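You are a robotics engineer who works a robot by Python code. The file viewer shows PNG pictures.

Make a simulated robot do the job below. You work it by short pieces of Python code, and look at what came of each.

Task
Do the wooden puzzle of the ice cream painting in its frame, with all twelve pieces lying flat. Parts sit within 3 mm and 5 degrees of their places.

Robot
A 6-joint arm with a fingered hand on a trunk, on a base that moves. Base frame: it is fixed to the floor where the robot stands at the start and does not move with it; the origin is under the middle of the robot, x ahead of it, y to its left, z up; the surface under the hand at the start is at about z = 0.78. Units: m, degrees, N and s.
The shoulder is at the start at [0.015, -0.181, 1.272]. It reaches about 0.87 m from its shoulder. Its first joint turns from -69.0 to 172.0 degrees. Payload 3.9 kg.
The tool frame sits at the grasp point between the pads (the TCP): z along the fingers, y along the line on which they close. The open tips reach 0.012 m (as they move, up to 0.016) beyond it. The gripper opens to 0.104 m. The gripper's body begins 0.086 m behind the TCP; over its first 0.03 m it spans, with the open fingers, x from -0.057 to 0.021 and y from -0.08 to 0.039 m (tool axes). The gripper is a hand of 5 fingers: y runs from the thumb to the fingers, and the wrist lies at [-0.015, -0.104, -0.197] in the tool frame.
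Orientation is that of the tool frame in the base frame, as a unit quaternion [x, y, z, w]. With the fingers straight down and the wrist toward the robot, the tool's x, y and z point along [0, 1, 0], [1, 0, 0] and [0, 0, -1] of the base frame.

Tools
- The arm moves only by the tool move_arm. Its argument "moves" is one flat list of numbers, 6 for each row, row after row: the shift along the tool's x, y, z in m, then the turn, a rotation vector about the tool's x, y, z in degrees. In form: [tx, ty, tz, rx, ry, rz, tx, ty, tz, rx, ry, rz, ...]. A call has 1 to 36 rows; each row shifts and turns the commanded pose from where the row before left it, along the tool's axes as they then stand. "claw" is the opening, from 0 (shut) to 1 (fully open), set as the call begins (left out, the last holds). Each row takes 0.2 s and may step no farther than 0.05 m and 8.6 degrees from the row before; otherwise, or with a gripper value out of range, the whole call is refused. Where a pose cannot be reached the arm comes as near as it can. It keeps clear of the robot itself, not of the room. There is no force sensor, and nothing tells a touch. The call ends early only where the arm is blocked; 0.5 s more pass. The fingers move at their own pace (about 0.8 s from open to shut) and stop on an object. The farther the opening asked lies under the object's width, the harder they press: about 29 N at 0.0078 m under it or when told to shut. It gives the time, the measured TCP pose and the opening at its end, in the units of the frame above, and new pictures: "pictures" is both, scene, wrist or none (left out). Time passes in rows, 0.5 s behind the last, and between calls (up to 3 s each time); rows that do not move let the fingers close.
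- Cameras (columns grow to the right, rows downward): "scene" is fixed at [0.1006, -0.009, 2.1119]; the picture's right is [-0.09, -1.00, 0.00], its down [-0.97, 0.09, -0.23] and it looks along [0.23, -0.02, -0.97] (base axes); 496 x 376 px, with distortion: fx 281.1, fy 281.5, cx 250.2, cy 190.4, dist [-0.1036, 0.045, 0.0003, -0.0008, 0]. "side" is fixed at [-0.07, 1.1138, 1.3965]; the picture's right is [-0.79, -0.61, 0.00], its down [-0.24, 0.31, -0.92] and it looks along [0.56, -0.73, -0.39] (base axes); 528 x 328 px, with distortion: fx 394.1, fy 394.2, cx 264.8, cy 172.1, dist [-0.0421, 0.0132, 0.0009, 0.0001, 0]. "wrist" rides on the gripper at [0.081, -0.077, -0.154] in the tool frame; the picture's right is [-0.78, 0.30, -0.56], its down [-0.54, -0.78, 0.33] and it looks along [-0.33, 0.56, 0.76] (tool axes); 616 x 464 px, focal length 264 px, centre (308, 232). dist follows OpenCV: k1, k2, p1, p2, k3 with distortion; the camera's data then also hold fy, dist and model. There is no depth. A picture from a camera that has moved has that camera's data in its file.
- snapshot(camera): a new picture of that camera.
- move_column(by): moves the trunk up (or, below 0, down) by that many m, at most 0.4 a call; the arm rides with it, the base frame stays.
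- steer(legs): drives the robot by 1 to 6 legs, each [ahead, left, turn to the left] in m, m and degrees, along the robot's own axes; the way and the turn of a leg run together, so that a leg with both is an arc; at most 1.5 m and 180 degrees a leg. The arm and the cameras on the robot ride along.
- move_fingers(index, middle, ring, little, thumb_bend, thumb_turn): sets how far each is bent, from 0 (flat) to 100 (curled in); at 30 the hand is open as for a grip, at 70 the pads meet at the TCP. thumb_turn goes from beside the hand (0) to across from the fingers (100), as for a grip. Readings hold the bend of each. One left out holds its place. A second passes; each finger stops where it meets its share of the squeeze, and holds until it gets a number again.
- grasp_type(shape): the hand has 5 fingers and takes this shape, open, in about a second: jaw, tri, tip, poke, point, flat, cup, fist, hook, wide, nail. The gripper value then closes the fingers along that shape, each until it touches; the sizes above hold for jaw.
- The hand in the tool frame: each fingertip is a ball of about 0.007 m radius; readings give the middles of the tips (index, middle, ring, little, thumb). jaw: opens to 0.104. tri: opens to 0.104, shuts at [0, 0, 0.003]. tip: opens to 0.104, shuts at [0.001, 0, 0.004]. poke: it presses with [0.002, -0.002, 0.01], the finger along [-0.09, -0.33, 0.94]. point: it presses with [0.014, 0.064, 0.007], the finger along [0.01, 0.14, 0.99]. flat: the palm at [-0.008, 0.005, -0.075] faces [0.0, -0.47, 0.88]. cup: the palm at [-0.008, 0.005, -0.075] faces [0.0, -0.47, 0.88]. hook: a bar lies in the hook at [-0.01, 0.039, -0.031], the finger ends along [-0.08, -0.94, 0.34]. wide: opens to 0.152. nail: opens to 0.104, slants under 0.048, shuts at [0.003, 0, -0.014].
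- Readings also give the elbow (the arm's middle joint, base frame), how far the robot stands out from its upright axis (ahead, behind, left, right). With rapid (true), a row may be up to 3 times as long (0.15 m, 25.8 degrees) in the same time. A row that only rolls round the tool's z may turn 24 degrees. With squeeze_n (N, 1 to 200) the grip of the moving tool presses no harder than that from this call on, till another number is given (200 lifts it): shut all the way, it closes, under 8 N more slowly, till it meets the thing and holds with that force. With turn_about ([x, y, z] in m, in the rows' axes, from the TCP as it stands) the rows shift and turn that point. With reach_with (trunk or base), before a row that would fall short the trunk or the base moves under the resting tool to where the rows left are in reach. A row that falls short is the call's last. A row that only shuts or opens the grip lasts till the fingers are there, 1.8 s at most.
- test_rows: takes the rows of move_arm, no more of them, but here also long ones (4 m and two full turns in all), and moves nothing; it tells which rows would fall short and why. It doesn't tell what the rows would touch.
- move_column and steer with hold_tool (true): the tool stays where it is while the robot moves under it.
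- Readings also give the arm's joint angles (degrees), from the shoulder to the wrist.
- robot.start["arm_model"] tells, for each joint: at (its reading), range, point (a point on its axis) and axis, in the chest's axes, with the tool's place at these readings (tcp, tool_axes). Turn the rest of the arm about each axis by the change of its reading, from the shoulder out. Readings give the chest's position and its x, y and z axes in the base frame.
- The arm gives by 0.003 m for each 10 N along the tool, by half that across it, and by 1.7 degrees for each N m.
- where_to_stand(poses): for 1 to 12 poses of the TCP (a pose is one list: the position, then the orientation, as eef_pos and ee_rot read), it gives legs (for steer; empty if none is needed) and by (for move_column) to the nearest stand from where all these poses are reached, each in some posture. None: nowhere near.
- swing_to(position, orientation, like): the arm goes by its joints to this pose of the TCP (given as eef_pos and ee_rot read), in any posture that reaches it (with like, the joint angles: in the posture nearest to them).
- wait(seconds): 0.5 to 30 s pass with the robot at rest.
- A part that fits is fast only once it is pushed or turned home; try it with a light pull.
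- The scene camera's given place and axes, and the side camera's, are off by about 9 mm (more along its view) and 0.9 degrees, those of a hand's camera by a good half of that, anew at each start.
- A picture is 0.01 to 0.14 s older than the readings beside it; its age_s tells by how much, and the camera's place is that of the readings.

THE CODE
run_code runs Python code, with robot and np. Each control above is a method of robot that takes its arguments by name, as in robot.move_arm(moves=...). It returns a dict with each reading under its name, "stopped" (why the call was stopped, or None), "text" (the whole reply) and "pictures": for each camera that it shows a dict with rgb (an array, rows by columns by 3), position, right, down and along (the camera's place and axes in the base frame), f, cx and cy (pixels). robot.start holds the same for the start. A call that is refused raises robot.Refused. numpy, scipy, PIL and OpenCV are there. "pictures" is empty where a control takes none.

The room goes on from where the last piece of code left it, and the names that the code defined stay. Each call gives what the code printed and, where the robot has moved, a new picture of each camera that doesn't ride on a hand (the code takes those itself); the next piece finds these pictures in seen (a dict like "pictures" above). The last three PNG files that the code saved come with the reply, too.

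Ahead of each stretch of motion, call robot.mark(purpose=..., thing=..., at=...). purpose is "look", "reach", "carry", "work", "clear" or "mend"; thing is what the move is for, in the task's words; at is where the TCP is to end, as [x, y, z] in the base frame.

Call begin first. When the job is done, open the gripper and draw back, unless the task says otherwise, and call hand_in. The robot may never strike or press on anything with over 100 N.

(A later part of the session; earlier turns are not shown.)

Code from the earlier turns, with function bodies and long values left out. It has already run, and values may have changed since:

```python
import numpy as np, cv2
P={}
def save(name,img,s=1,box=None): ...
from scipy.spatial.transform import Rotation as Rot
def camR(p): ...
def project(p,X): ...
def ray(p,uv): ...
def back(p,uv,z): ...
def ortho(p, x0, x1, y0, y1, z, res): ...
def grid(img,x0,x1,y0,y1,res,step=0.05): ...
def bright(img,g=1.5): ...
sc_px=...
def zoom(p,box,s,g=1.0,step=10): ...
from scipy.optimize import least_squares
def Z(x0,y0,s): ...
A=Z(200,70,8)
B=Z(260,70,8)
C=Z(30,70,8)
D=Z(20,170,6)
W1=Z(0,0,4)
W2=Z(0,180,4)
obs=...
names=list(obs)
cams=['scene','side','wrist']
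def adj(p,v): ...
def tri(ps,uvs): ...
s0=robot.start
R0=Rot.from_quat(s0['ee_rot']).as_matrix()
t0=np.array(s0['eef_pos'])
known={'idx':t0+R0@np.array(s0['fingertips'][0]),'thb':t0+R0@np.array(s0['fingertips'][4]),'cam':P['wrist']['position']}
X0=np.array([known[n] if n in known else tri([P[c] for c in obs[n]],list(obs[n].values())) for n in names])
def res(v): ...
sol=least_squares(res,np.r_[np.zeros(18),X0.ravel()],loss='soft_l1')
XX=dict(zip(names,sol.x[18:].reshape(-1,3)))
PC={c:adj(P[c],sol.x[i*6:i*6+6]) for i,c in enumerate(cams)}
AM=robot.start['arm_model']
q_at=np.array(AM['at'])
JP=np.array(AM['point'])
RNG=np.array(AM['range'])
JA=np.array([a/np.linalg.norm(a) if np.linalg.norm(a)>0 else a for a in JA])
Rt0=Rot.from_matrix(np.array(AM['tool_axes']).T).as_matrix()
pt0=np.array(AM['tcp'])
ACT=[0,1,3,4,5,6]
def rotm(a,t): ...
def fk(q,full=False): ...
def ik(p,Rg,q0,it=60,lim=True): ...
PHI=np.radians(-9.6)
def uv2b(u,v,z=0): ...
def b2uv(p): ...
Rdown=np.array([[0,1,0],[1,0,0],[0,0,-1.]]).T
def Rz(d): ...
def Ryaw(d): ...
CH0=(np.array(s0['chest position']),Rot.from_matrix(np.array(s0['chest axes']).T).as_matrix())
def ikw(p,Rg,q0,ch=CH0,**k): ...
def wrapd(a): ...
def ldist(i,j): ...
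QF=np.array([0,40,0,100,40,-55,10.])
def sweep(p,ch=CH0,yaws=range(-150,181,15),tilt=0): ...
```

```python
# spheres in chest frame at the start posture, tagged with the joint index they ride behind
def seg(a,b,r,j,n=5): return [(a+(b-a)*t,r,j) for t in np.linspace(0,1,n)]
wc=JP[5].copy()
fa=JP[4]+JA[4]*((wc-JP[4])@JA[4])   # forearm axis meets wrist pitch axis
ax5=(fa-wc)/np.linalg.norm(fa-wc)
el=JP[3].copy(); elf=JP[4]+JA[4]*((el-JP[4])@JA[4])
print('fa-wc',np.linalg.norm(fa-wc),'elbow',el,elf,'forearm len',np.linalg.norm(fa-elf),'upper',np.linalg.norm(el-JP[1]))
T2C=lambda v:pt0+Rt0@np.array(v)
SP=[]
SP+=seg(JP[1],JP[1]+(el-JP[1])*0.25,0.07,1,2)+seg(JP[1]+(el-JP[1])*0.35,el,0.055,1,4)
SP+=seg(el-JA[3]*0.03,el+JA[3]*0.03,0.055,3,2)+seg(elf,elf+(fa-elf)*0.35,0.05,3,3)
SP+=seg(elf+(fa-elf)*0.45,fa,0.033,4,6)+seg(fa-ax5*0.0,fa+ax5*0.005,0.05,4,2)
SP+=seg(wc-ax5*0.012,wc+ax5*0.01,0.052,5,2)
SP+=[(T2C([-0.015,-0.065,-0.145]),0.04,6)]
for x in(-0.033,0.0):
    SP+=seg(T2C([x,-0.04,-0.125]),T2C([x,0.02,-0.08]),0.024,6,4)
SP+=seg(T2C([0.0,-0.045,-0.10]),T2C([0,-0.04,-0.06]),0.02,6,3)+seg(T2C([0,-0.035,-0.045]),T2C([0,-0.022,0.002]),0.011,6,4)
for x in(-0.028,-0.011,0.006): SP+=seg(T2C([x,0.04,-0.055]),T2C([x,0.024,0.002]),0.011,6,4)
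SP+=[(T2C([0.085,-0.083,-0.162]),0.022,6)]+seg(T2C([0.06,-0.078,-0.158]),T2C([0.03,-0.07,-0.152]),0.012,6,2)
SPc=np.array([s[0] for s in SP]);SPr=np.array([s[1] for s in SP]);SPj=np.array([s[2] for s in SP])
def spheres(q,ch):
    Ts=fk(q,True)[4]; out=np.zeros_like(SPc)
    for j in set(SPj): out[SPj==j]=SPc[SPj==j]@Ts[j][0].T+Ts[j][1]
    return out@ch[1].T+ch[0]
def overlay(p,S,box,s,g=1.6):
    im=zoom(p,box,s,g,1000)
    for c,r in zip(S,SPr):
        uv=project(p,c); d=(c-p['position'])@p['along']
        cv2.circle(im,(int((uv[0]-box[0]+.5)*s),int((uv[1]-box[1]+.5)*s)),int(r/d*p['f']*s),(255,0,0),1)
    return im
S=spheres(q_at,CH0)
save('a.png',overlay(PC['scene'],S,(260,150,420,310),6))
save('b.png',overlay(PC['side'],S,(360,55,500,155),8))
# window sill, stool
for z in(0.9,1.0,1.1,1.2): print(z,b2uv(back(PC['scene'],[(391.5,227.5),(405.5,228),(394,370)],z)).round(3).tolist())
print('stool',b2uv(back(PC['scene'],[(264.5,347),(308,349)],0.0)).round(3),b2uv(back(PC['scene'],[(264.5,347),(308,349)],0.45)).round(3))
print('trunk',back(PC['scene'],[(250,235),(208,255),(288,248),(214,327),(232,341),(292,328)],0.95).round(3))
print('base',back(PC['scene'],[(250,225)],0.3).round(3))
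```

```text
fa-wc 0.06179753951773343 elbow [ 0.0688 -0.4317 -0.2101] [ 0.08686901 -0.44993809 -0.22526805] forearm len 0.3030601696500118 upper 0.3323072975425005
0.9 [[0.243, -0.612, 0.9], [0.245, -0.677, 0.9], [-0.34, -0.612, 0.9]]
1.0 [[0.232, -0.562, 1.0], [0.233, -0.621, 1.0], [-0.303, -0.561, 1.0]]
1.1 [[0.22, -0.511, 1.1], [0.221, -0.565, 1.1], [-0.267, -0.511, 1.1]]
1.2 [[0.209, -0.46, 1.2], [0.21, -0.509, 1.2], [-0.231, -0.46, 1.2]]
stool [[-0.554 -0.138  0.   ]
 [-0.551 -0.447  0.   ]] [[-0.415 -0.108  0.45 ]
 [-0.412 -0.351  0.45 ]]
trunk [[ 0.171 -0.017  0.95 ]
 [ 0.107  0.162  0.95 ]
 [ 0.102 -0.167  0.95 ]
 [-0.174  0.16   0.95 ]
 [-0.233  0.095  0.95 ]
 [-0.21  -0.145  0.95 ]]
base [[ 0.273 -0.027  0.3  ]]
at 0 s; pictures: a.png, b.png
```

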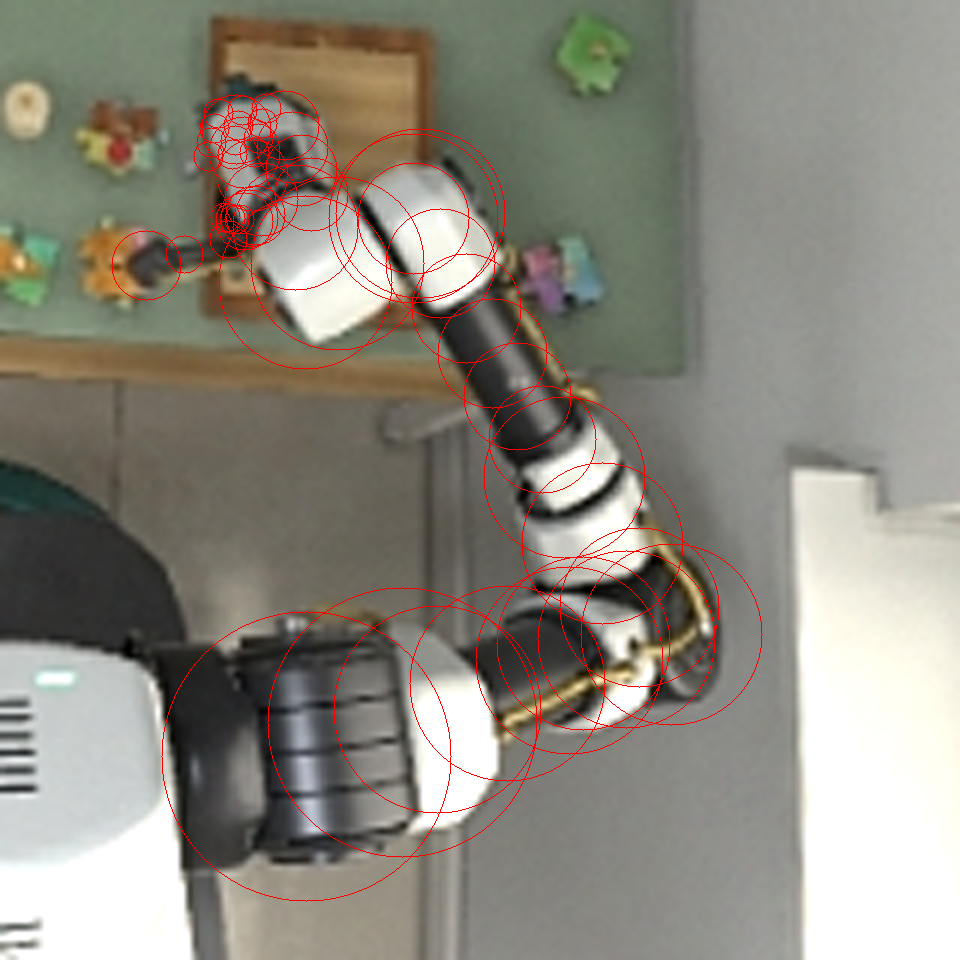

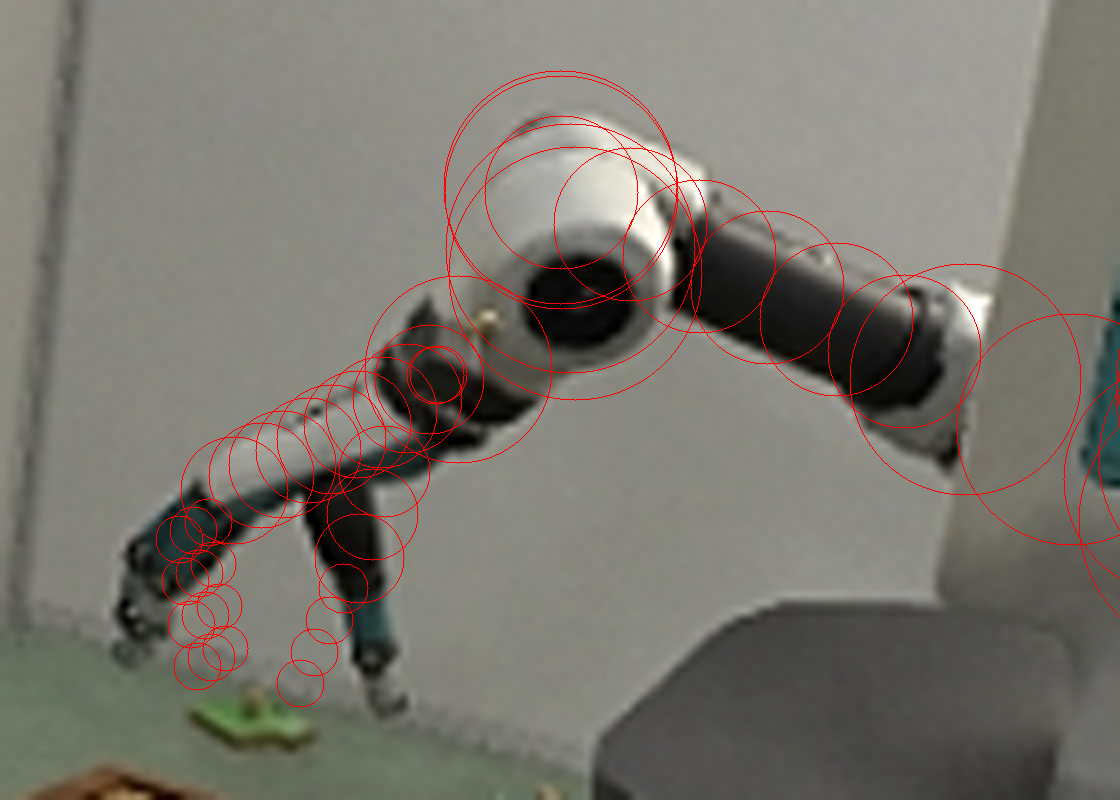

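```python
import time
Kx=[np.array([[0,-a[2],a[1]],[a[2],0,-a[0]],[-a[1],a[0],0]]) for a in JA]
def fkb(Q):
    n=len(Q);R=np.tile(np.eye(3),(n,1,1));t=np.zeros((n,3));pts=[];axs=[];Ts=[]
    for i in range(7):
        pts.append(R@JP[i]+t);axs.append(R@JA[i])
        if i!=2:
            a=np.radians(Q[:,i]-q_at[i])[:,None,None]
            Ri=np.eye(3)+np.sin(a)*Kx[i]+(1-np.cos(a))*(Kx[i]@Kx[i])
            t=np.einsum('nij,nj->ni',R,JP[i]-Ri@JP[i])+t;R=R@Ri
        Ts.append((R,t))
    return R@pt0+t,R@Rt0,pts,axs,Ts
def ikb(p,Rg,Q,it=25):
    Q=Q.copy()
    for k in range(it):
        pp,RR,pts,axs,_=fkb(Q)
        e=np.c_[p-pp,0.2*Rot.from_matrix(Rg@RR.transpose(0,2,1)).as_rotvec()]
        J=np.stack([np.c_[np.cross(axs[i],pp-pts[i]),0.2*axs[i]] for i in ACT],-1)
        dq=np.degrees(np.linalg.solve(J.transpose(0,2,1)@J+2e-5*np.eye(6),np.einsum('nij,ni->nj',J,e)[...,None])[...,0])
        dq*=np.minimum(1,25/(np.abs(dq).max(1,keepdims=True)+1e-9))
        Q[:,ACT]+=dq; Q[:,3]=np.maximum(Q[:,3],8)
    sv=np.linalg.svd(J,compute_uv=False)[:,-1]
    return Q,np.linalg.norm(e,axis=1),sv
def sphb(Q):
    Ts=fkb(Q)[4];out=np.zeros((len(Q),len(SPc),3))
    for j in set(SPj): out[:,SPj==j]=np.einsum('nij,kj->nki',Ts[j][0],SPc[SPj==j])+Ts[j][1][:,None]
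    return out
BOX={'backwall':([0.803,-2,0],[2,3,3]),'rightwall':([-2,-2,0],[2,-0.59,3]),'sill':([-1,-1,1.0],[0.235,-0.53,1.08]),'casing':([-1,-1,1.0],[0.235,-0.572,2]),
 'shelf':([0.598,0.02,1.098],[0.81,1.4,1.5]),'bracket':([0.63,0.02,1.06],[0.81,0.07,1.1]),'post':([0.775,0.02,0.78],[0.81,0.07,1.1]),
 'cards':([0.548,0.532,0.78],[0.572,0.995,0.888]),'rack':([0.53,0.485,0.78],[0.585,1.01,0.803]),'candle':([0.48,-0.057,0.78],[0.532,-0.007,0.848]),
 'lantern':([0.35,0.86,0.78],[0.52,1.04,0.91]),'lid':([0.41,0.71,0.78],[0.45,0.75,0.83]),'easel':([0.36,0.04,0.78],[0.69,0.16,0.80])}
def sdbox(X,lo,hi):
    d=np.maximum(np.array(lo)-X,X-np.array(hi)); return np.linalg.norm(np.maximum(d,0),axis=-1)+np.minimum(d.max(-1),0)
def chest(bu,bv,hd,dz):
    Rb=Rz(hd); return (uv2b(bu,bv)+Rb@CH0[0]+[0,0,dz],Rb@CH0[1])
selfmask=np.arange(len(SPc))>=4
def clear(Q,ch,detail=False):
    Sc=sphb(Q); U=b2uv(Sc@ch[1].T+ch[0])
    d={k:(sdbox(U,*b)-SPr).min(1) for k,b in BOX.items()}
    d['table']=(sdbox(U,[0.326,-1,0.74],[0.81,1.1,0.80])-SPr)[:,SPj<6].min(1)
    d['self']=np.minimum((sdbox(Sc,[-0.16,-0.11,-1],[0.15,0.11,-0.22])-0.05-SPr)[:,selfmask].min(1),(sdbox(Sc,[-0.1,-0.09,-0.3],[0.08,0.09,0.15])-0.03-SPr)[:,selfmask].min(1))+0.02
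    return d if detail else np.min(list(d.values()),0)
def solve(pw,Rw,yaw,ch,hd):
    n=len(pw);Q=np.tile([20,20,0,70,10,-55,0.],(n,1)); yy=wrapd(yaw-hd); Q[:,6]=-yy*0.9; Q[:,4]=np.clip(yy,-50,50)*0.8
    return ikb((pw-ch[0])@ch[1],ch[1].T@Rw,Q)
def margin(Q,e,sv,ch):
    jm=np.minimum(Q-RNG[:,0],RNG[:,1]-Q)[:,ACT].min(1)
    m=np.minimum.reduce([jm/8,clear(Q,ch)/0.025,(sv-0.012)/0.02,(-Q[:,5]-10)/12]); m[e>5e-4]=-3
    return m
PIECE={'22':(0.665,0.889,-150),'00':(0.657,0.736,55),'02':(0.741,0.595,85),'11':(0.648,0.527,-25),'20':(0.437,0.491,-55),'32':(0.722,-0.081,-168),
 '12':(0.728,-0.248,160),'30':(0.593,-0.513,-125),'01':(0.494,-0.115,169),'31':(0.381,-0.035,65),'21':(0.386,-0.115,-91),'10':(0.402,-0.484,185)}
def cell(k): return (0.477+0.056*(1.5-int(k[0])),-0.28+0.056*(1-int(k[1])))
YW=np.arange(-170,181,10.); RW=np.array([Ryaw(y) for y in YW])
def prof(uv,st,zs=(0.805,0.85)):
    ch=chest(*st); ms=[]
    for z in zs:
        Q,e,sv=solve(np.tile(uv2b(uv[0],uv[1],z),(len(YW),1)),RW,YW,ch,st[2]); ms.append(margin(Q,e,sv,ch))
    return np.min(ms,0)
def best(k,stg,stp,zs=(0.805,0.85)):
    g=prof(PIECE[k],stg,zs);p=prof(cell(k),stp,zs);out=[]
    for d in(wrapd(-9.6-PIECE[k][2]),wrapd(-9.6-PIECE[k][2])-360*np.sign(wrapd(-9.6-PIECE[k][2]))):
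        m=np.minimum(g,np.interp(YW+d,YW,p,left=-3,right=-3)); i=m.argmax(); out.append((round(m[i],2),YW[i],round(YW[i]+d)))
    return max(out)
near=['01','21','31','32','30','10','12']
t=time.time();R_=[]
for bv in(-0.1,-0.03,0.04):
  for hd in(-10,15,35):
    for dz in(0.05,-0.03,-0.11):
        st=(0.025,bv,hd,dz); b=[best(k,st,st,(0.82,)) for k in near]; R_.append((min(x[0] for x in b),st,b))
print(time.time()-t)
for r in sorted(R_,key=lambda r:-sum(min(x[0],1) for x in r[2]))[:10]: print(r[1],[(k,)+tuple(map(float,x)) for k,x in zip(near,r[2])])
```

```text
21.733598232269287
(0.025, 0.04, 15, 0.05) [('01', 0.61, 50.0, -129.0), ('21', 2.07, 40.0, 121.0), ('31', 1.03, 50.0, -25.0), ('32', 1.22, -30.0, 128.0), ('30', 0.68, -20.0, 95.0), ('10', 1.39, -150.0, 15.0), ('12', 0.8, -70.0, 120.0)]
(0.025, -0.03, 15, 0.05) [('01', 0.55, 60.0, -119.0), ('21', 1.5, 40.0, 121.0), ('31', -0.26, 100.0, 25.0), ('32', 1.06, -10.0, 148.0), ('30', 1.04, -100.0, 15.0), ('10', 0.76, -120.0, 45.0), ('12', 0.8, -70.0, 120.0)]
(0.025, -0.1, 35, 0.05) [('01', 0.5, 80.0, -99.0), ('21', 0.88, 50.0, 131.0), ('31', -0.3, 60.0, -15.0), ('32', 0.76, 40.0, -162.0), ('30', 0.85, -130.0, -15.0), ('10', -3.0, -170.0, -5.0), ('12', 1.26, -60.0, 130.0)]
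(0.025, -0.03, 35, 0.05) [('01', 1.38, -30.0, 151.0), ('21', 1.39, 120.0, -159.0), ('31', -0.24, 40.0, -35.0), ('32', -3.0, -170.0, -12.0), ('30', 0.37, -130.0, -15.0), ('10', -0.98, 150.0, -45.0), ('12', 1.12, -50.0, 140.0)]
(0.025, -0.03, 15, -0.03) [('01', 0.39, 90.0, -89.0), ('21', 0.78, 50.0, 131.0), ('31', -3.0, 60.0, 345.0), ('32', 0.57, -10.0, 148.0), ('30', 0.89, -130.0, -15.0), ('10', -3.0, -170.0, -5.0), ('12', 0.8, -70.0, 120.0)]
(0.025, -0.1, 15, 0.05) [('01', 0.52, 60.0, -119.0), ('21', -0.95, 70.0, 151.0), ('31', -3.08, -140.0, 145.0), ('32', -0.09, -10.0, 148.0), ('30', 1.04, -100.0, 15.0), ('10', -0.87, -140.0, 25.0), ('12', 0.52, -60.0, 130.0)]
(0.025, 0.04, 15, -0.03) [('01', 0.53, 80.0, -99.0), ('21', 0.01, 30.0, 111.0), ('31', -3.0, 20.0, 305.0), ('32', 0.02, 20.0, 178.0), ('30', -1.34, 10.0, 125.0), ('10', -0.22, 170.0, -25.0), ('12', 0.8, -70.0, 120.0)]
(0.025, 0.04, -10, -0.03) [('01', -0.12, 80.0, -99.0), ('21', -1.87, 40.0, 121.0), ('31', -2.67, -170.0, 115.0), ('32', -1.52, -40.0, 118.0), ('30', 0.85, -90.0, 25.0), ('10', 2.03, -100.0, 65.0), ('12', -0.39, -20.0, 170.0)]
(0.025, -0.1, 15, -0.03) [('01', 0.21, 110.0, -69.0), ('21', -0.7, 60.0, 141.0), ('31', -2.76, -150.0, 135.0), ('32', -1.31, -30.0, 128.0), ('30', 0.58, -100.0, 15.0), ('10', -1.49, -170.0, -5.0), ('12', 0.32, -70.0, 120.0)]
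(0.025, 0.04, -10, -0.11) [('01', 0.16, 60.0, -119.0), ('21', -2.45, 30.0, 111.0), ('31', -3.0, -150.0, -225.0), ('32', 0.02, -60.0, 98.0), ('30', 0.95, -100.0, 15.0), ('10', 0.79, -100.0, 65.0), ('12', -1.89, 10.0, -160.0)]
at 0 s; pictures: none, as the robot has not moved
```

```python
def line_uz(obsl):
    Aa=[];b=[]
    for c,uv in obsl:
        o=b2uv(PC[c]['position']);d=b2uv(ray(PC[c],uv)[0]); n=np.array([d[2],-d[0]]);n/=np.linalg.norm(n);Aa.append(n);b.append(n@o[[0,2]])
    return np.linalg.lstsq(np.array(Aa),np.array(b),rcond=None)[0]
save('a.png',zoom(P['side'],(180,190,440,328),6,2.2))
print('low shelf',line_uz([('scene',A(0,1108)),('scene',A(1000,1168)),('scene',C(540,1045)),('side',(300,325)),('side',(400,248))]))
print('top edge',line_uz([('scene',A(0,1062)),('scene',A(1392,1138)),('scene',C(125,970)),('side',D(860,940)),('side',B(1000,1040))]))
def solve(pw,Rw,yaw,ch,hd):
    n=len(pw);Q=np.tile([20,20,0,70,10,-55,0.],(n,1)); yy=(yaw-hd); Q[:,6]=-yy*0.9; Q[:,4]=np.clip(yy,-50,50)*0.8
    Q,e,sv=ikb((pw-ch[0])@ch[1],ch[1].T@Rw,Q); e[np.abs(Q[:,6]+yy)>100]=1
    return Q,e,sv
t=time.time();R_=[]
for bv in(0.02,0.06,0.10):
  for hd in(5,15,25):
    for dz in(0.075,0.04):
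        st=(0.015,bv,hd,dz); b=[best(k,st,st,(0.805,0.86)) for k in near]; R_.append((min(x[0] for x in b),st,b))
for r in sorted(R_,key=lambda r:-sum(min(x[0],1) for x in r[2]))[:8]: print(r[1],[(k,)+tuple(map(float,x)) for k,x in zip(near,r[2])])
print(repr(robot.start['ee_rot']),repr(robot.start['eef_pos']))
```

```text
low shelf [0.33935446 0.47722602]
top edge [0.32565908 0.78110162]
(0.015, 0.02, 15, 0.075) [('01', 0.51, 50.0, -129.0), ('21', 2.09, 40.0, 121.0), ('31', 0.31, 50.0, -25.0), ('32', 0.83, 0.0, 158.0), ('30', 0.68, -20.0, 95.0), ('10', 1.09, -140.0, 25.0), ('12', -0.84, 0.0, -170.0)]
(0.015, 0.02, 15, 0.04) [('01', 0.42, 80.0, -99.0), ('21', 1.48, 40.0, 121.0), ('31', -1.54, 40.0, -35.0), ('32', 0.87, 0.0, 158.0), ('30', -0.05, -10.0, 105.0), ('10', -0.41, -170.0, -5.0), ('12', 0.14, -60.0, 130.0)]
(0.015, 0.02, 5, 0.04) [('01', 0.51, 50.0, -129.0), ('21', 0.9, 30.0, 111.0), ('31', -1.05, 70.0, -5.0), ('32', -0.1, -30.0, 128.0), ('30', 0.76, -80.0, 35.0), ('10', 1.51, -120.0, 45.0), ('12', -2.06, -20.0, 170.0)]
(0.015, 0.06, 15, 0.075) [('01', 0.57, 40.0, -139.0), ('21', 1.85, 40.0, 121.0), ('31', 0.52, 30.0, -45.0), ('32', 0.95, 0.0, 158.0), ('30', -1.39, -40.0, 75.0), ('10', 1.23, -160.0, 5.0), ('12', -3.0, -170.0, 20.0)]
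(0.015, 0.06, 5, 0.04) [('01', 0.59, 40.0, -139.0), ('21', 1.72, 20.0, 101.0), ('31', -0.67, 40.0, -35.0), ('32', -0.07, -20.0, 138.0), ('30', 0.58, -40.0, 75.0), ('10', 1.55, -130.0, 35.0), ('12', -3.0, -170.0, 20.0)]
(0.015, 0.02, 25, 0.075) [('01', 0.44, 60.0, -119.0), ('21', 1.0, 40.0, 121.0), ('31', -0.07, 30.0, -45.0), ('32', 0.15, 20.0, 178.0), ('30', -3.0, -170.0, -55.0), ('10', -0.68, 160.0, -35.0), ('12', 0.6, -40.0, 150.0)]
(0.015, 0.1, 15, 0.075) [('01', 0.62, 40.0, -139.0), ('21', 1.39, 10.0, 91.0), ('31', 0.52, 10.0, -65.0), ('32', 0.89, 0.0, 158.0), ('30', -3.0, -170.0, -55.0), ('10', 0.72, -160.0, 5.0), ('12', -3.0, -170.0, 20.0)]
(0.015, 0.06, 15, 0.04) [('01', 0.42, 80.0, -99.0), ('21', 1.08, 20.0, 101.0), ('31', -1.68, 10.0, -65.0), ('32', 0.99, 0.0, 158.0), ('30', -3.0, -170.0, -55.0), ('10', 0.11, -170.0, -5.0), ('12', -1.04, 10.0, -160.0)]
[0.707, 0.707, 0.0, 0.0] [0.3815, -0.2458, 0.9381]
at 0 s; pictures: a.png
```

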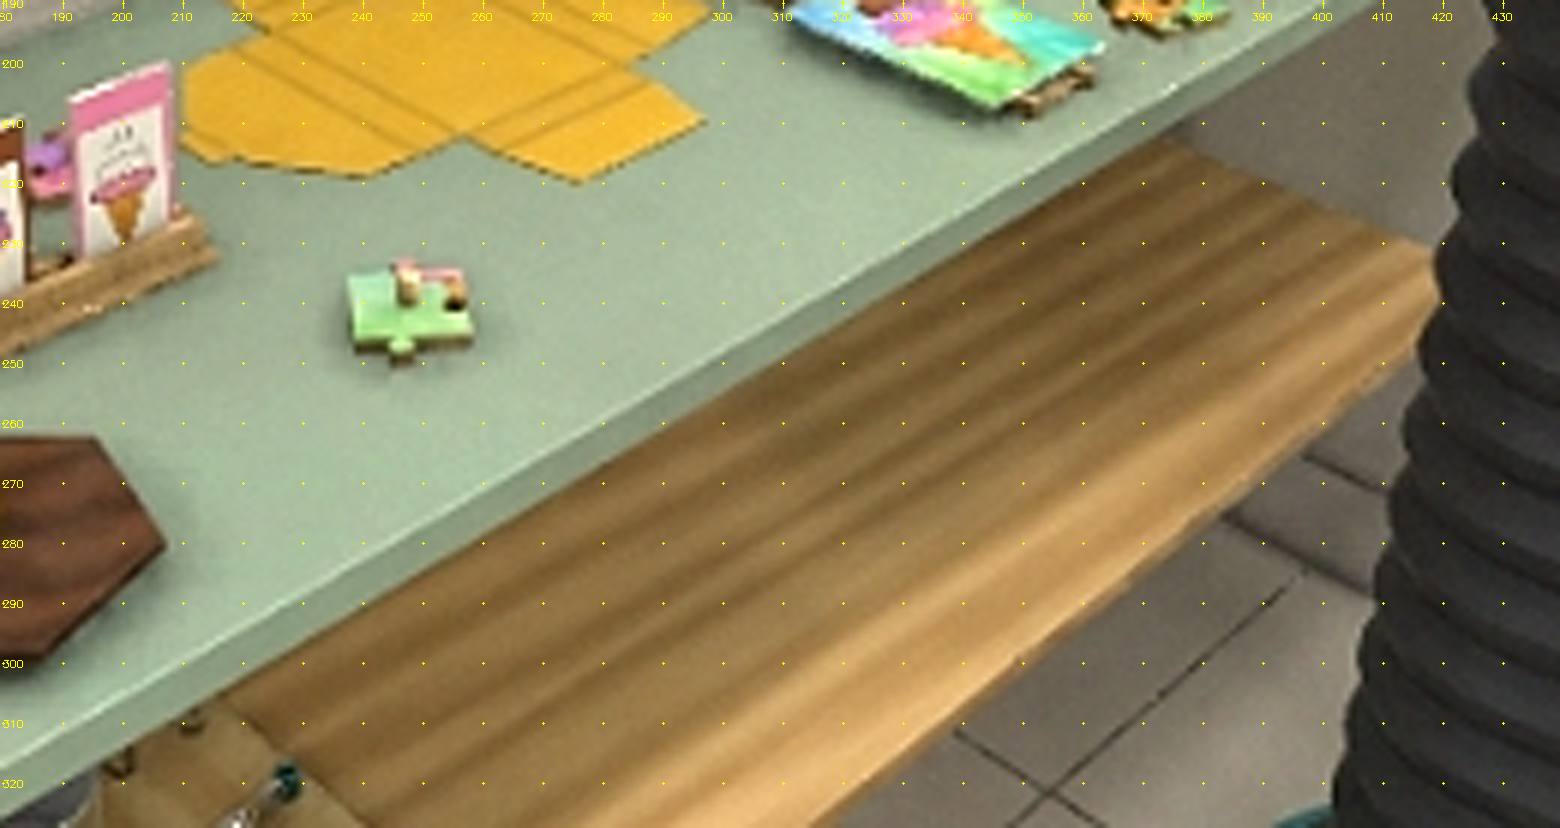

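```python
print('low shelf',line_uz([('scene',A(0,1108)),('scene',A(1000,1168)),('scene',C(540,1045)),('side',(318,327)),('side',(415,248)),('side',(370,286))]))
print('feet',b2uv(back(PC['scene'],[C(745,1100),A(990,1200),C(370,1000)],0.03)).round(3))
for z in(0.15,0.2,0.25,0.3,0.35):
    a=back(PC['side'],[(398,325)],z)[0];b=back(PC['scene'],[(250,225)],z)[0];c=back(PC['wrist'],[W2(0,603),W2(330,800),W2(375,1000)],z)
    print(z,np.hypot(*a[:2]).round(3),np.hypot(*b[:2]).round(3),np.hypot(c[:,0],c[:,1]).round(3))
R_=[]
for bu in(0.03,0.055):
 for bv in(0.02,0.06):
  for hd in(5,15):
    for dz in(0.075,0.045):
        st=(bu,bv,hd,dz); b=[best(k,st,st,(0.805,0.86)) for k in near]; R_.append((min(x[0] for x in b),st,b))
for r in sorted(R_,key=lambda r:-sum(min(x[0],1) for x in r[2]))[:8]: print(r[1],[(k,)+tuple(map(float,x)) for k,x in zip(near,r[2])])
```

```text
low shelf [0.35294217 0.38270175]
feet [[ 0.367  1.003  0.03 ]
 [ 0.374 -0.525  0.03 ]
 [ 0.439  1.401  0.03 ]]
0.15 0.327 0.288 [0.282 0.282 0.283]
0.2 0.282 0.283 [0.282 0.286 0.285]
0.25 0.241 0.279 [0.282 0.29  0.287]
0.3 0.207 0.274 [0.283 0.294 0.289]
0.35 0.185 0.269 [0.285 0.298 0.291]
(0.03, 0.02, 15, 0.075) [('01', 0.44, 60.0, -119.0), ('21', 1.97, 40.0, 121.0), ('31', 0.01, 50.0, -25.0), ('32', 1.04, 0.0, 158.0), ('30', 0.68, -20.0, 95.0), ('10', 0.71, -140.0, 25.0), ('12', 0.39, -60.0, 130.0)]
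(0.055, 0.02, 15, 0.075) [('01', 0.42, 80.0, -99.0), ('21', 1.73, 50.0, 131.0), ('31', -0.54, 50.0, -25.0), ('32', 1.04, 0.0, 158.0), ('30', 0.45, -110.0, 5.0), ('10', -0.49, -150.0, 15.0), ('12', 1.1, -60.0, 130.0)]
(0.055, 0.06, 5, 0.075) [('01', 0.51, 50.0, -129.0), ('21', 1.92, 30.0, 111.0), ('31', 0.2, 60.0, -15.0), ('32', 0.18, -10.0, 148.0), ('30', 0.6, -30.0, 85.0), ('10', 1.78, -130.0, 35.0), ('12', -0.77, 0.0, -170.0)]
(0.055, 0.06, 5, 0.045) [('01', 0.44, 60.0, -119.0), ('21', 1.3, 30.0, 111.0), ('31', -1.26, 40.0, -35.0), ('32', 0.18, -10.0, 148.0), ('30', 0.68, -20.0, 95.0), ('10', 1.22, -140.0, 25.0), ('12', -0.08, -70.0, 120.0)]
(0.055, 0.02, 5, 0.075) [('01', 0.51, 50.0, -129.0), ('21', 0.85, 40.0, 121.0), ('31', -1.29, 90.0, 15.0), ('32', 0.03, -20.0, 138.0), ('30', 0.88, -90.0, 25.0), ('10', 1.84, -120.0, 45.0), ('12', -0.3, -60.0, 130.0)]
(0.055, 0.02, 5, 0.045) [('01', 0.42, 80.0, -99.0), ('21', 0.85, 40.0, 121.0), ('31', -1.68, 70.0, -5.0), ('32', -0.01, -20.0, 138.0), ('30', 0.93, -100.0, 15.0), ('10', 1.2, -130.0, 35.0), ('12', -0.03, -70.0, 120.0)]
(0.055, 0.06, 15, 0.075) [('01', 0.44, 60.0, -119.0), ('21', 1.63, 40.0, 121.0), ('31', -0.37, 30.0, -45.0), ('32', 1.04, 0.0, 158.0), ('30', -1.45, -20.0, 95.0), ('10', 0.07, -160.0, 5.0), ('12', 0.57, -70.0, 120.0)]
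(0.03, 0.06, 15, 0.075) [('01', 0.51, 50.0, -129.0), ('21', 1.84, 40.0, 121.0), ('31', 0.21, 30.0, -45.0), ('32', 1.0, 0.0, 158.0), ('30', -1.34, -30.0, 85.0), ('10', 0.4, -170.0, -5.0), ('12', -0.58, 0.0, -170.0)]
at 0 s; pictures: none, as the robot has not moved
```

```python
for dz in(0,0.04,0.075):
    st=(0,0,0,dz); print(st,[(k,)+tuple(map(float,best(k,st,st,(0.805,0.86)))) for k in near])
t=time.time();TAB={}
for bu in(0.0,0.05):
 for bv in(-0.06,0.02,0.10):
  for hd in(0,15,30):
    for dz in(0.06,):
        st=(bu,bv,hd,dz); TAB[st]=[best(k,st,st,(0.81,0.85)) for k in near]
        print(st,' '.join('%s:%.1f(%d,%d)'%(k,*x) for k,x in zip(near,TAB[st]) if x[0]>0.3))
print(time.time()-t)
```

```text
(0, 0, 0, 0) [('01', 0.44, 60.0, -119.0), ('21', -1.28, 40.0, 121.0), ('31', -2.78, 130.0, 55.0), ('32', -2.65, -10.0, 148.0), ('30', 0.88, -90.0, 25.0), ('10', 1.63, -100.0, 65.0), ('12', -3.0, -170.0, 20.0)]
(0, 0, 0, 0.04) [('01', 0.42, 80.0, -99.0), ('21', -0.81, 40.0, 121.0), ('31', -2.71, 130.0, 55.0), ('32', -3.0, -170.0, -12.0), ('30', 0.7, -70.0, 45.0), ('10', 2.2, -100.0, 65.0), ('12', -3.0, -170.0, 20.0)]
(0, 0, 0, 0.075) [('01', 0.42, 80.0, -99.0), ('21', -0.83, 50.0, 131.0), ('31', -2.7, 130.0, 55.0), ('32', -3.0, -170.0, -12.0), ('30', 0.06, -40.0, 75.0), ('10', 2.2, -100.0, 65.0), ('12', -3.0, -170.0, 20.0)]
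(0.0, -0.06, 0, 0.06) 30:0.8(-80,35) 10:2.0(-90,75)
(0.0, -0.06, 15, 0.06) 01:0.5(60,-119) 21:0.6(50,131) 32:0.4(-10,148) 30:1.0(-100,15)
(0.0, -0.06, 30, 0.06) 01:0.5(80,-99) 21:1.3(80,161) 32:0.4(20,178) 30:0.7(-120,-5) 12:1.4(-60,130)
(0.0, 0.02, 0, 0.06) 01:0.5(60,-119) 30:0.4(-50,65) 10:2.2(-100,65)
(0.0, 0.02, 15, 0.06) 01:0.6(50,-129) 21:2.1(30,111) 31:0.8(50,-25) 32:0.7(-10,148) 30:0.7(-20,95) 10:1.4(-150,15)
(0.0, 0.02, 30, 0.06) 01:0.5(80,-99) 21:0.6(160,-119) 12:0.9(-30,160)
(0.0, 0.1, 0, 0.06) 01:0.5(80,-99) 21:1.4(10,91) 31:1.5(70,-5) 10:2.2(-130,35)
(0.0, 0.1, 15, 0.06) 01:0.6(50,-129) 21:1.4(10,91) 31:0.5(10,-65) 32:0.9(0,158) 10:0.8(-130,35)
(0.0, 0.1, 30, 0.06) 01:0.3(90,-89)
(0.05, -0.06, 0, 0.06) 30:0.8(-80,35) 10:1.8(-100,65)
(0.05, -0.06, 15, 0.06) 01:0.5(80,-99) 21:0.5(60,141) 30:1.0(-100,15) 12:0.9(-60,130)
(0.05, -0.06, 30, 0.06) 01:0.3(90,-89) 21:1.4(90,171) 30:1.1(-130,-15) 12:1.1(-40,150)
(0.05, 0.02, 0, 0.06) 01:0.6(50,-129) 30:0.9(-90,25) 10:2.2(-100,65)
(0.05, 0.02, 15, 0.06) 01:0.5(80,-99) 21:1.7(50,131) 32:1.0(0,158) 12:1.0(-60,130)
(0.05, 0.02, 30, 0.06) 01:1.2(-30,151) 12:0.9(-20,170)
(0.05, 0.1, 0, 0.06) 01:0.7(40,-139) 21:2.0(10,91) 31:0.9(50,-25) 10:2.3(-130,35)
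(0.05, 0.1, 15, 0.06) 01:0.5(50,-129) 21:0.7(10,91) 32:0.9(10,168)
(0.05, 0.1, 30, 0.06) 01:0.3(-90,91) 12:0.5(-40,150)
28.45037031173706
at 0 s; pictures: none, as the robot has not moved
```

```python
import pickle
def orth(M): U,_,V=np.linalg.svd(M); return U@V
Rm0=Rdown.T@orth(camR(P['wrist']).T); tm0=Rdown.T@(P['wrist']['position']-t0)   # nominal mount
print(tm0)
LOG=[]; ST={'r':robot.start}
def snap(tag):
    r=robot.snapshot(camera='wrist'); p=r['pictures']['wrist']; rr=r if 'eef_pos' in r else ST['r']
    Rc=orth(camR(p).T); Rt=Rc@Rm0.T
    e=dict(tag=tag,pic=p,Rc=Rc,pc=np.array(p['position']),R=Rt,p=np.array(rr['eef_pos']),quat=rr['ee_rot'],tips=np.array(rr['fingertips']),q=np.array(rr['joint angles']),w=rr['gripper_width'],base=rr['robot x, y, heading'])
    LOG.append(e); return e
def yawof(R): return np.degrees(np.arctan2(R[1,1],R[0,1]))
def curch():
    r=ST['r']; return (np.array(r['chest position']),orth(np.array(r['chest axes']).T))
def show(r):
    ST['r']=r; R=Rot.from_quat(r['ee_rot']).as_matrix()
    print('t',r['time'],'stop',r['stopped'],'p',r['eef_pos'],'uv',b2uv(np.array(r['eef_pos'])).round(4),'yaw %.1f'%yawof(R),'z',R[:,2].round(3),'w',r['gripper_width'],'q',r['joint angles'],'trunk',r['trunk travel left (down, up)'],'base',r['robot x, y, heading'])
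    if r['stopped']: print(r['text'])
    return r
e=snap('start')
def Rpose(yaw,tx=0,ty=0): return Ryaw(yaw)@Rot.from_rotvec(np.radians([tx,ty,0])).as_matrix()
def qfor(p,yaw,R=None,ch=None,hd=None):
    ch=ch or curch(); hd=ST['r']['robot x, y, heading'][2] if hd is None else hd
    Q,e,sv=solve(p[None],(Ryaw(yaw) if R is None else R)[None],np.array([yaw]),ch,hd); return Q[0],e[0],sv[0]
def minclear(Q,ch):
    d=clear(Q,ch,True); return {k:(round(float(v.min()),3),int(v.argmin())) for k,v in d.items() if v.min()<0.06}
for (u,v,z,yaw,tx,ty) in [(0.50,-0.33,0.92,-70,0,0),(0.50,-0.33,0.92,-70,15,0),(0.50,-0.33,0.92,-70,-15,0),(0.50,-0.33,0.92,-70,0,-15),(0.50,-0.33,0.92,-70,0,15)]:
    p=uv2b(u,v,z);R=Rpose(yaw,tx,ty);q,er,sv=qfor(p,yaw,R)
    Q=q_at+(q-q_at)*np.linspace(0,1,21)[:,None]
    print(q.round(0),er,minclear(Q,CH0),'cam',b2uv(p+R@tm0).round(3))
tp=b2uv(fkb(Q)[0]@CH0[1].T+CH0[0]);print(tp[::2].round(2))
```

```text
[ 0.0805 -0.0758 -0.1538]
[  15.   17.    0.  104.  -18. -103.   62.] 2.042293957002011e-16 {'sill': (0.035, 0), 'self': (0.053, 20)} cam [ 0.533 -0.224  1.074]
[  18.   26.    0.  102.    5. -111.   66.] 2.921702637508007e-16 {'sill': (0.035, 0)} cam [ 0.553 -0.261  1.088]
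[ 10.  10.   0. 103. -38. -91.  62.] 3.0987399255426073e-16 {'sill': (0.035, 0), 'self': (0.01, 20)} cam [ 0.514 -0.192  1.049]
[  23.   12.    0.   92.  -30. -108.   50.] 1.757904286313147e-16 {'sill': (0.035, 0), 'self': (0.031, 20)} cam [ 0.565 -0.206  1.048]
[  4.  25.   0. 114.  -6. -93.  78.] 2.2785393436334387e-16 {'sill': (0.035, 0)} cam [ 0.496 -0.245  1.089]
[[ 0.42 -0.17  0.94]
 [ 0.43 -0.08  1.  ]
 [ 0.44 -0.03  1.09]
 [ 0.46 -0.04  1.19]
 [ 0.48 -0.1   1.27]
 [ 0.52 -0.19  1.29]
 [ 0.55 -0.28  1.26]
 [ 0.56 -0.34  1.18]
 [ 0.56 -0.37  1.09]
 [ 0.54 -0.36  1.  ]
 [ 0.5  -0.33  0.92]]
at 0 s; pictures: none, as the robot has not moved
```

```python
def devi(qa,qb,ch):
    Q=qa+(qb-qa)*np.linspace(0,1,25)[:,None]; tp=fkb(Q)[0]@ch[1].T+ch[0]; a,b=tp[0],tp[-1]
    s=np.clip((tp-a)@(b-a)/((b-a)@(b-a)+1e-9),0,1); d=np.linalg.norm(tp-a-s[:,None]*(b-a),axis=1).max()
    return d,min(a[2],b[2])-tp[:,2].min(),clear(Q,ch).min(),Q
for st in[(0,0,0,0),(0,0,0,0.06),(0,0.1,0,0.06)]:
  ch=chest(*st)
  starts=[('hold',t0,Rdown)]
  if st[3]>0: starts+=[('frame',uv2b(0.50,-0.24,0.89),Ryaw(-10))]
  for nm,pa,Ra in starts:
    qa,er=ikw(pa,Ra,q_at,ch); out=[]
    for (u,v) in[(0.41,-0.44),(0.48,-0.3),(0.55,-0.42),(0.55,-0.3),(0.4,-0.1)]:
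      for z in(0.88,0.93):
        for yaw in(-110,-80,-50,-20,20,60):
          for tx in(0,-15):
            p=uv2b(u,v,z);q,e2,sv=qfor(p,yaw,Rpose(yaw,tx),ch,0)
            if margin(q[None],np.array([e2]),np.array([sv]),ch)[0]<0.5: continue
            d=devi(qa,q,ch); out.append((round(d[0],3),round(d[1],3),round(d[2],3),u,v,z,yaw,tx))
    print(st,nm,qa.round(0),round(er,4)); 
    for o in sorted(out)[:5]: print('   ',[float(x) for x in o])
```

```text
(0, 0, 0, 0) hold [  -1.   51.    0.  127. -142.   78. -151.] 0.0
    [0.281, 0.0, 0.03, 0.55, -0.42, 0.88, -20.0, -15.0]
    [0.29, 0.0, 0.03, 0.48, -0.3, 0.88, -20.0, -15.0]
    [0.303, 0.0, 0.03, 0.41, -0.44, 0.88, -80.0, -15.0]
    [0.313, 0.0, 0.03, 0.41, -0.44, 0.88, -80.0, 0.0]
    [0.318, 0.0, 0.03, 0.48, -0.3, 0.93, -20.0, -15.0]
(0, 0, 0, 0.06) hold [  -7.   44.    0.  122. -148.   70. -157.] 0.0
    [0.211, 0.0, 0.048, 0.41, -0.44, 0.88, -50.0, -15.0]
    [0.215, 0.0, 0.025, 0.41, -0.44, 0.93, -50.0, -15.0]
    [0.247, 0.0, 0.024, 0.41, -0.44, 0.88, -50.0, 0.0]
    [0.273, 0.0, 0.056, 0.48, -0.3, 0.88, -20.0, -15.0]
    [0.278, 0.0, 0.056, 0.55, -0.42, 0.88, -20.0, -15.0]
(0, 0, 0, 0.06) frame [   2.   40.    0.  100. -151.   63. -162.] 0.0
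    [0.21, 0.0, 0.048, 0.41, -0.44, 0.88, -50.0, -15.0]
    [0.225, 0.0, 0.024, 0.41, -0.44, 0.93, -50.0, -15.0]
    [0.25, 0.0, 0.024, 0.41, -0.44, 0.88, -50.0, 0.0]
    [0.27, 0.0, 0.075, 0.55, -0.42, 0.88, -20.0, -15.0]
    [0.272, 0.0, 0.076, 0.48, -0.3, 0.88, -20.0, -15.0]
(0, 0.1, 0, 0.06) hold [ -21.   76.    0.  114. -133.   42. -145.] 0.0
    [0.143, 0.0, 0.101, 0.41, -0.44, 0.88, -50.0, -15.0]
    [0.209, 0.0, 0.105, 0.48, -0.3, 0.88, -20.0, -15.0]
    [0.211, 0.0, 0.105, 0.48, -0.3, 0.93, -20.0, -15.0]
    [0.254, 0.0, 0.066, 0.4, -0.1, 0.88, 20.0, -15.0]
    [0.256, 0.0, 0.104, 0.48, -0.3, 0.88, -50.0, -15.0]
(0, 0.1, 0, 0.06) frame [  -3.   54.    0.   89. -133.   49. -167.] 0.0
    [0.136, 0.0, 0.101, 0.41, -0.44, 0.88, -50.0, -15.0]
    [0.213, 0.0, 0.116, 0.48, -0.3, 0.88, -20.0, -15.0]
    [0.22, 0.0, 0.11, 0.48, -0.3, 0.93, -20.0, -15.0]
    [0.241, 0.0, 0.104, 0.41, -0.44, 0.88, -80.0, -15.0]
    [0.248, 0.0, 0.104, 0.48, -0.3, 0.88, -50.0, -15.0]
at 0 s; pictures: none, as the robot has not moved
```

```python
st=(0.0,0.1,0,0.06); ch=chest(*st)
np.set_printoptions(linewidth=200,suppress=True)
print(YW.astype(int))
print('g10',prof(PIECE['10'],st).round(1)); print('p10',prof(cell('10'),st).round(1))
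qa,er=ikw(t0,Rdown,q_at,ch); out=[]
for (u,v) in[(0.41,-0.44),(0.41,-0.47),(0.44,-0.44),(0.38,-0.44),(0.41,-0.40)]:
  for z in(0.89,0.92):
    for yaw in(-100,-90,-80,-70,-60,-50):
      for tx,ty in((0,0),(-15,0),(0,15),(-12,10)):
        p=uv2b(u,v,z);q,e2,sv=qfor(p,yaw,Rpose(yaw,tx,ty),ch,0)
        if margin(q[None],np.array([e2]),np.array([sv]),ch)[0]<0.7: continue
        d=devi(qa,q,ch)
        if d[0]<0.185: out.append((yaw,round(d[0],3),round(d[1],3),round(d[2],3),u,v,z,tx,ty,q.round(0).tolist()))
for o in sorted(out)[:14]: print(o)
```

```text
[-170 -160 -150 -140 -130 -120 -110 -100  -90  -80  -70  -60  -50  -40  -30  -20  -10    0   10   20   30   40   50   60   70   80   90  100  110  120  130  140  150  160  170  180]
g10 [-3.  -3.   0.5  1.5  2.2  2.2  2.2  2.2  2.   1.9  1.9  1.8  1.5  1.   0.6  0.3  0.3  0.4 -0.2 -0.7 -3.  -3.  -3.  -3.  -3.  -3.  -3.  -3.  -3.  -3.  -3.  -3.  -3.  -3.  -3.  -3. ]
p10 [-3.  -3.   0.4  0.6  0.9  0.9  0.5  0.2  0.1  0.3  0.6  1.   1.5  2.1  2.7  3.3  3.4  3.4  3.3  3.1  3.1  3.1  2.8  2.4  1.9  1.3  0.3 -3.  -3.  -3.  -3.  -3.  -3.  -3.  -3.  -3. ]
(-80, np.float64(0.179), np.float64(0.0), np.float64(0.1), 0.38, -0.44, 0.89, -12, 10, [-40.0, 63.0, 0.0, 103.0, -3.0, -65.0, 128.0])
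(-70, np.float64(0.156), np.float64(0.0), np.float64(0.066), 0.41, -0.47, 0.89, -12, 10, [-41.0, 68.0, 0.0, 94.0, -3.0, -49.0, 126.0])
(-70, np.float64(0.174), np.float64(0.0), np.float64(0.096), 0.41, -0.44, 0.89, -12, 10, [-38.0, 63.0, 0.0, 99.0, -5.0, -55.0, 121.0])
(-60, np.float64(0.151), np.float64(0.0), np.float64(0.105), 0.41, -0.4, 0.89, -12, 10, [-42.0, 64.0, 0.0, 103.0, -10.0, -50.0, 121.0])
(-60, np.float64(0.171), np.float64(0.0), np.float64(0.072), 0.41, -0.47, 0.89, -15, 0, [-38.0, 64.0, 0.0, 94.0, -6.0, -50.0, 110.0])
(-60, np.float64(0.175), np.float64(0.0), np.float64(0.093), 0.44, -0.44, 0.89, -12, 10, [-33.0, 61.0, 0.0, 94.0, -4.0, -44.0, 111.0])
(-50, np.float64(0.162), np.float64(0.0), np.float64(0.105), 0.41, -0.4, 0.89, -15, 0, [-39.0, 60.0, 0.0, 102.0, -13.0, -50.0, 105.0])
(-50, np.float64(0.183), np.float64(0.0), np.float64(0.102), 0.44, -0.44, 0.89, -15, 0, [-31.0, 59.0, 0.0, 93.0, -8.0, -44.0, 97.0])
at 0 s; pictures: none, as the robot has not moved
```

```python
robot.mark(purpose='reach',thing='left edge puzzle piece (blue, purple, pink)',at=[float(x) for x in uv2b(0.402,-0.484,0.80).round(3)])
r=show(robot.move_column(by=0.06,hold_tool=True)); print(r['chest position'],r['chest axes'])
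r=show(robot.steer(legs=[[0.0167,0.0986,0]],hold_tool=True)); print(r['chest position'],r['chest axes'],r['stands out'])
e=snap('held')
r=show(robot.grasp_type(shape='tri')); print(r['fingertips'],r['bend'])
e=snap('tri')
save('c.png',e['pic']['rgb'],2)
print(robot.snapshot(camera='wrist').keys())
```

```text
t 1.7 stop None p [0.3824, -0.2468, 0.938] uv [ 0.4182 -0.1796  0.938 ] yaw 0.0 z [ 0.  0. -1.] w 0.1038 q [-6.4, 42.5, 0.0, 121.4, -149.1, 72.0, -158.3] trunk [-0.435, 0.022] base [0.0003, 0.0001, -0.1]
[-0.0286, -0.0025, 1.3298] [[1.0, 0.0, -0.0021], [0.0, 1.0, 0.0032], [0.0021, -0.0032, 1.0]]
t 4.5 stop None p [0.3821, -0.2471, 0.9385] uv [ 0.418  -0.1799  0.9385] yaw 0.0 z [ 0.     0.003 -1.   ] w 0.1038 q [-19.8, 73.4, 0.0, 113.6, -132.5, 45.2, -147.2] trunk [-0.433, 0.024] base [0.0189, 0.102, 0.2]
[-0.013, 0.0931, 1.3291] [[1.0, 0.0, -0.0018], [0.0001, 1.0, 0.0044], [0.0018, -0.0044, 1.0]] [0.441, 0.299, 0.284, 0.577]
t 5.3 stop None p [0.3822, -0.2457, 0.939] uv [ 0.4178 -0.1785  0.939 ] yaw 0.0 z [ 0.  0. -1.] w 0.1021 q [-19.8, 73.4, 0.0, 113.7, -132.6, 45.3, -147.1] trunk [-0.433, 0.024] base [0.0189, 0.1019, 0.2]
[[0.0072, 0.0581, 0.0035], [-0.0096, 0.0593, 0.0042], [-0.025, -0.0071, -0.0528], [-0.0368, -0.0092, -0.0557], [0.0002, -0.0586, 0.0022]] [31.0, 30.0, 94.0, 92.0, 30.0, 97.0]
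dict_keys(['stopped', 'text', 'taken', 'pictures'])
at 5 s; pictures: scene, side, c.png
```

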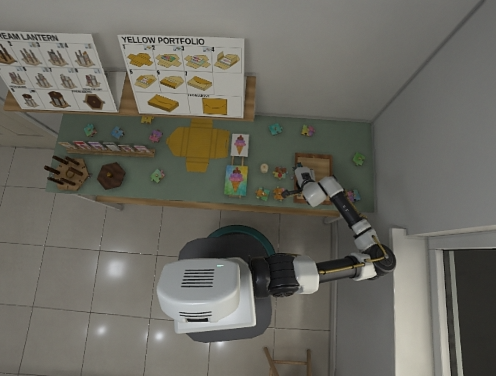

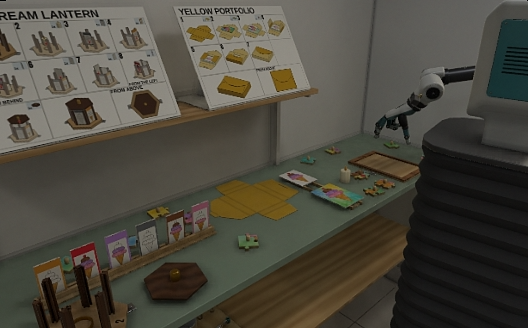

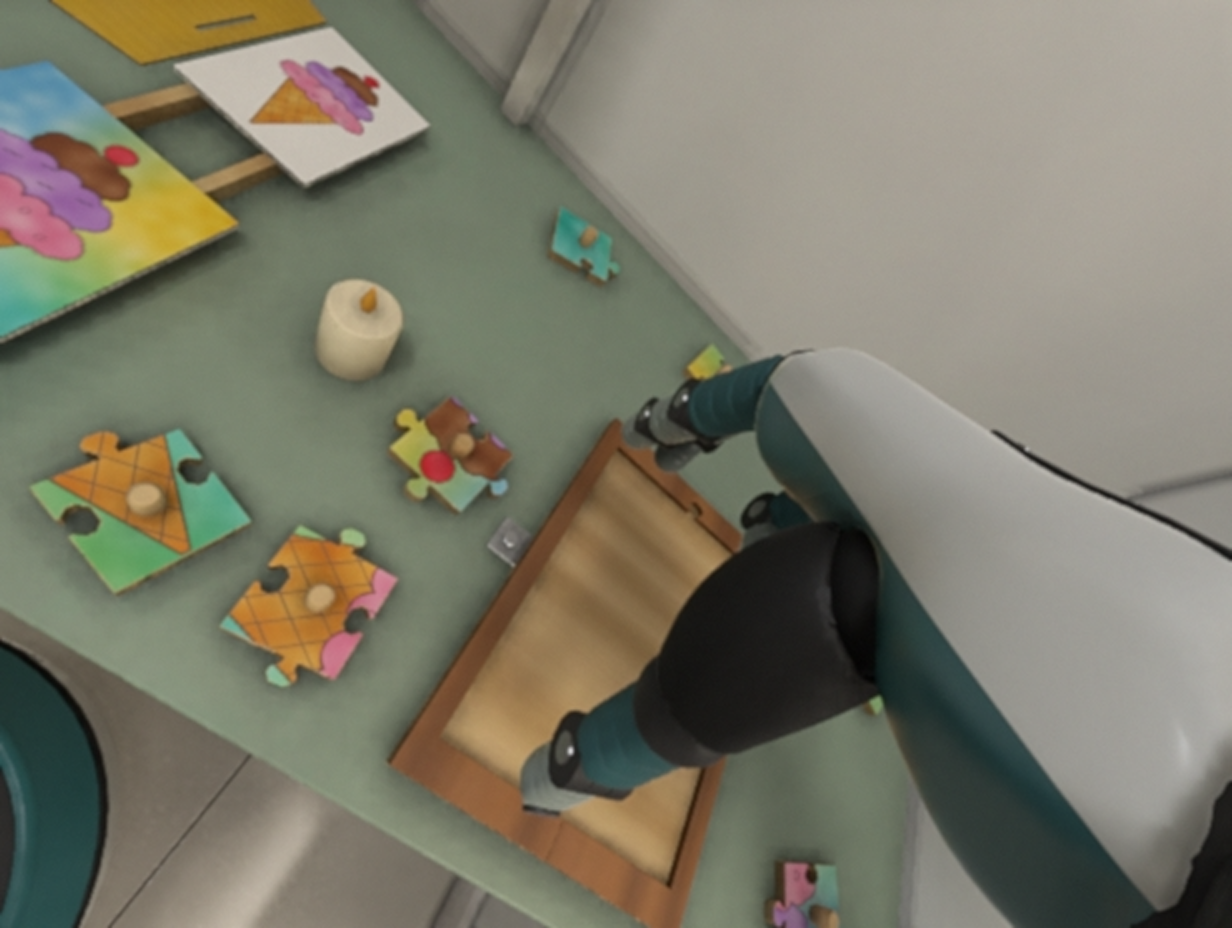

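```python
for e in LOG: print(e['tag'],e['p'],(e['pc']-e['R']@tm0).round(4),e['quat'],np.degrees(Rot.from_matrix(Rdown.T@e['R']).as_rotvec()).round(2))
g=lambda e:cv2.cvtColor(e['pic']['rgb'],cv2.COLOR_RGB2GRAY).astype(np.float32)[190:350,0:260]
for e in LOG[1:]: print(cv2.phaseCorrelate(g(LOG[0]),g(e))[0])
qa=np.array(ST['r']['joint angles']); ch=curch()
print('fk check',(ch[1]@fk(qa)[0]+ch[0]).round(4))
p=uv2b(0.41,-0.44,0.89);R=Rpose(-70,-12,10);q,e2,sv=qfor(p,-70,R)
d=devi(qa,q,ch); print(q.round(0),d[:3],minclear(d[3],ch))
assert d[0]<0.19 and d[2]>0.05
r=show(robot.swing_to(position=p.tolist(),orientation=Rot.from_matrix(R).as_quat().tolist(),like=q.tolist()))
CMD={'p':p.copy(),'R':R.copy()}
e=snap('swing'); save('c.png',e['pic']['rgb'],2)
```

```text
start [ 0.3815 -0.2458  0.9381] [ 0.3815 -0.2458  0.9381] [0.707, 0.707, 0.0, 0.0] [0. 0. 0.]
held [ 0.3821 -0.2471  0.9385] [ 0.3819 -0.2457  0.9379] [0.707, 0.707, 0.001, -0.001] [-0.06  0.13 -0.04]
tri [ 0.3822 -0.2457  0.939 ] [ 0.3817 -0.2454  0.9385] [0.707, 0.707, 0.0, 0.0] [-0.06  0.11 -0.02]
(-0.09837997416289568, -0.40121022235389603)
(0.4803052460597712, 0.2023238440641535)
fk check [ 0.381  -0.2432  0.9406]
[-36.  61.   0.  99.  -4. -55. 118.] (np.float64(0.18118759295951686), np.float64(0.0), np.float64(0.0957654349208424)) {}
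t 12.7 stop None p [0.33, -0.5031, 0.8894] uv [ 0.4093 -0.441   0.8894] yaw -71.1 z [ 0.237 -0.135 -0.962] w 0.1021 q [-37.6, 62.6, 0.0, 99.8, -4.5, -55.8, 119.8] trunk [-0.433, 0.024] base [0.0189, 0.1019, 0.2]
at 13 s; pictures: scene, side, c.png
```

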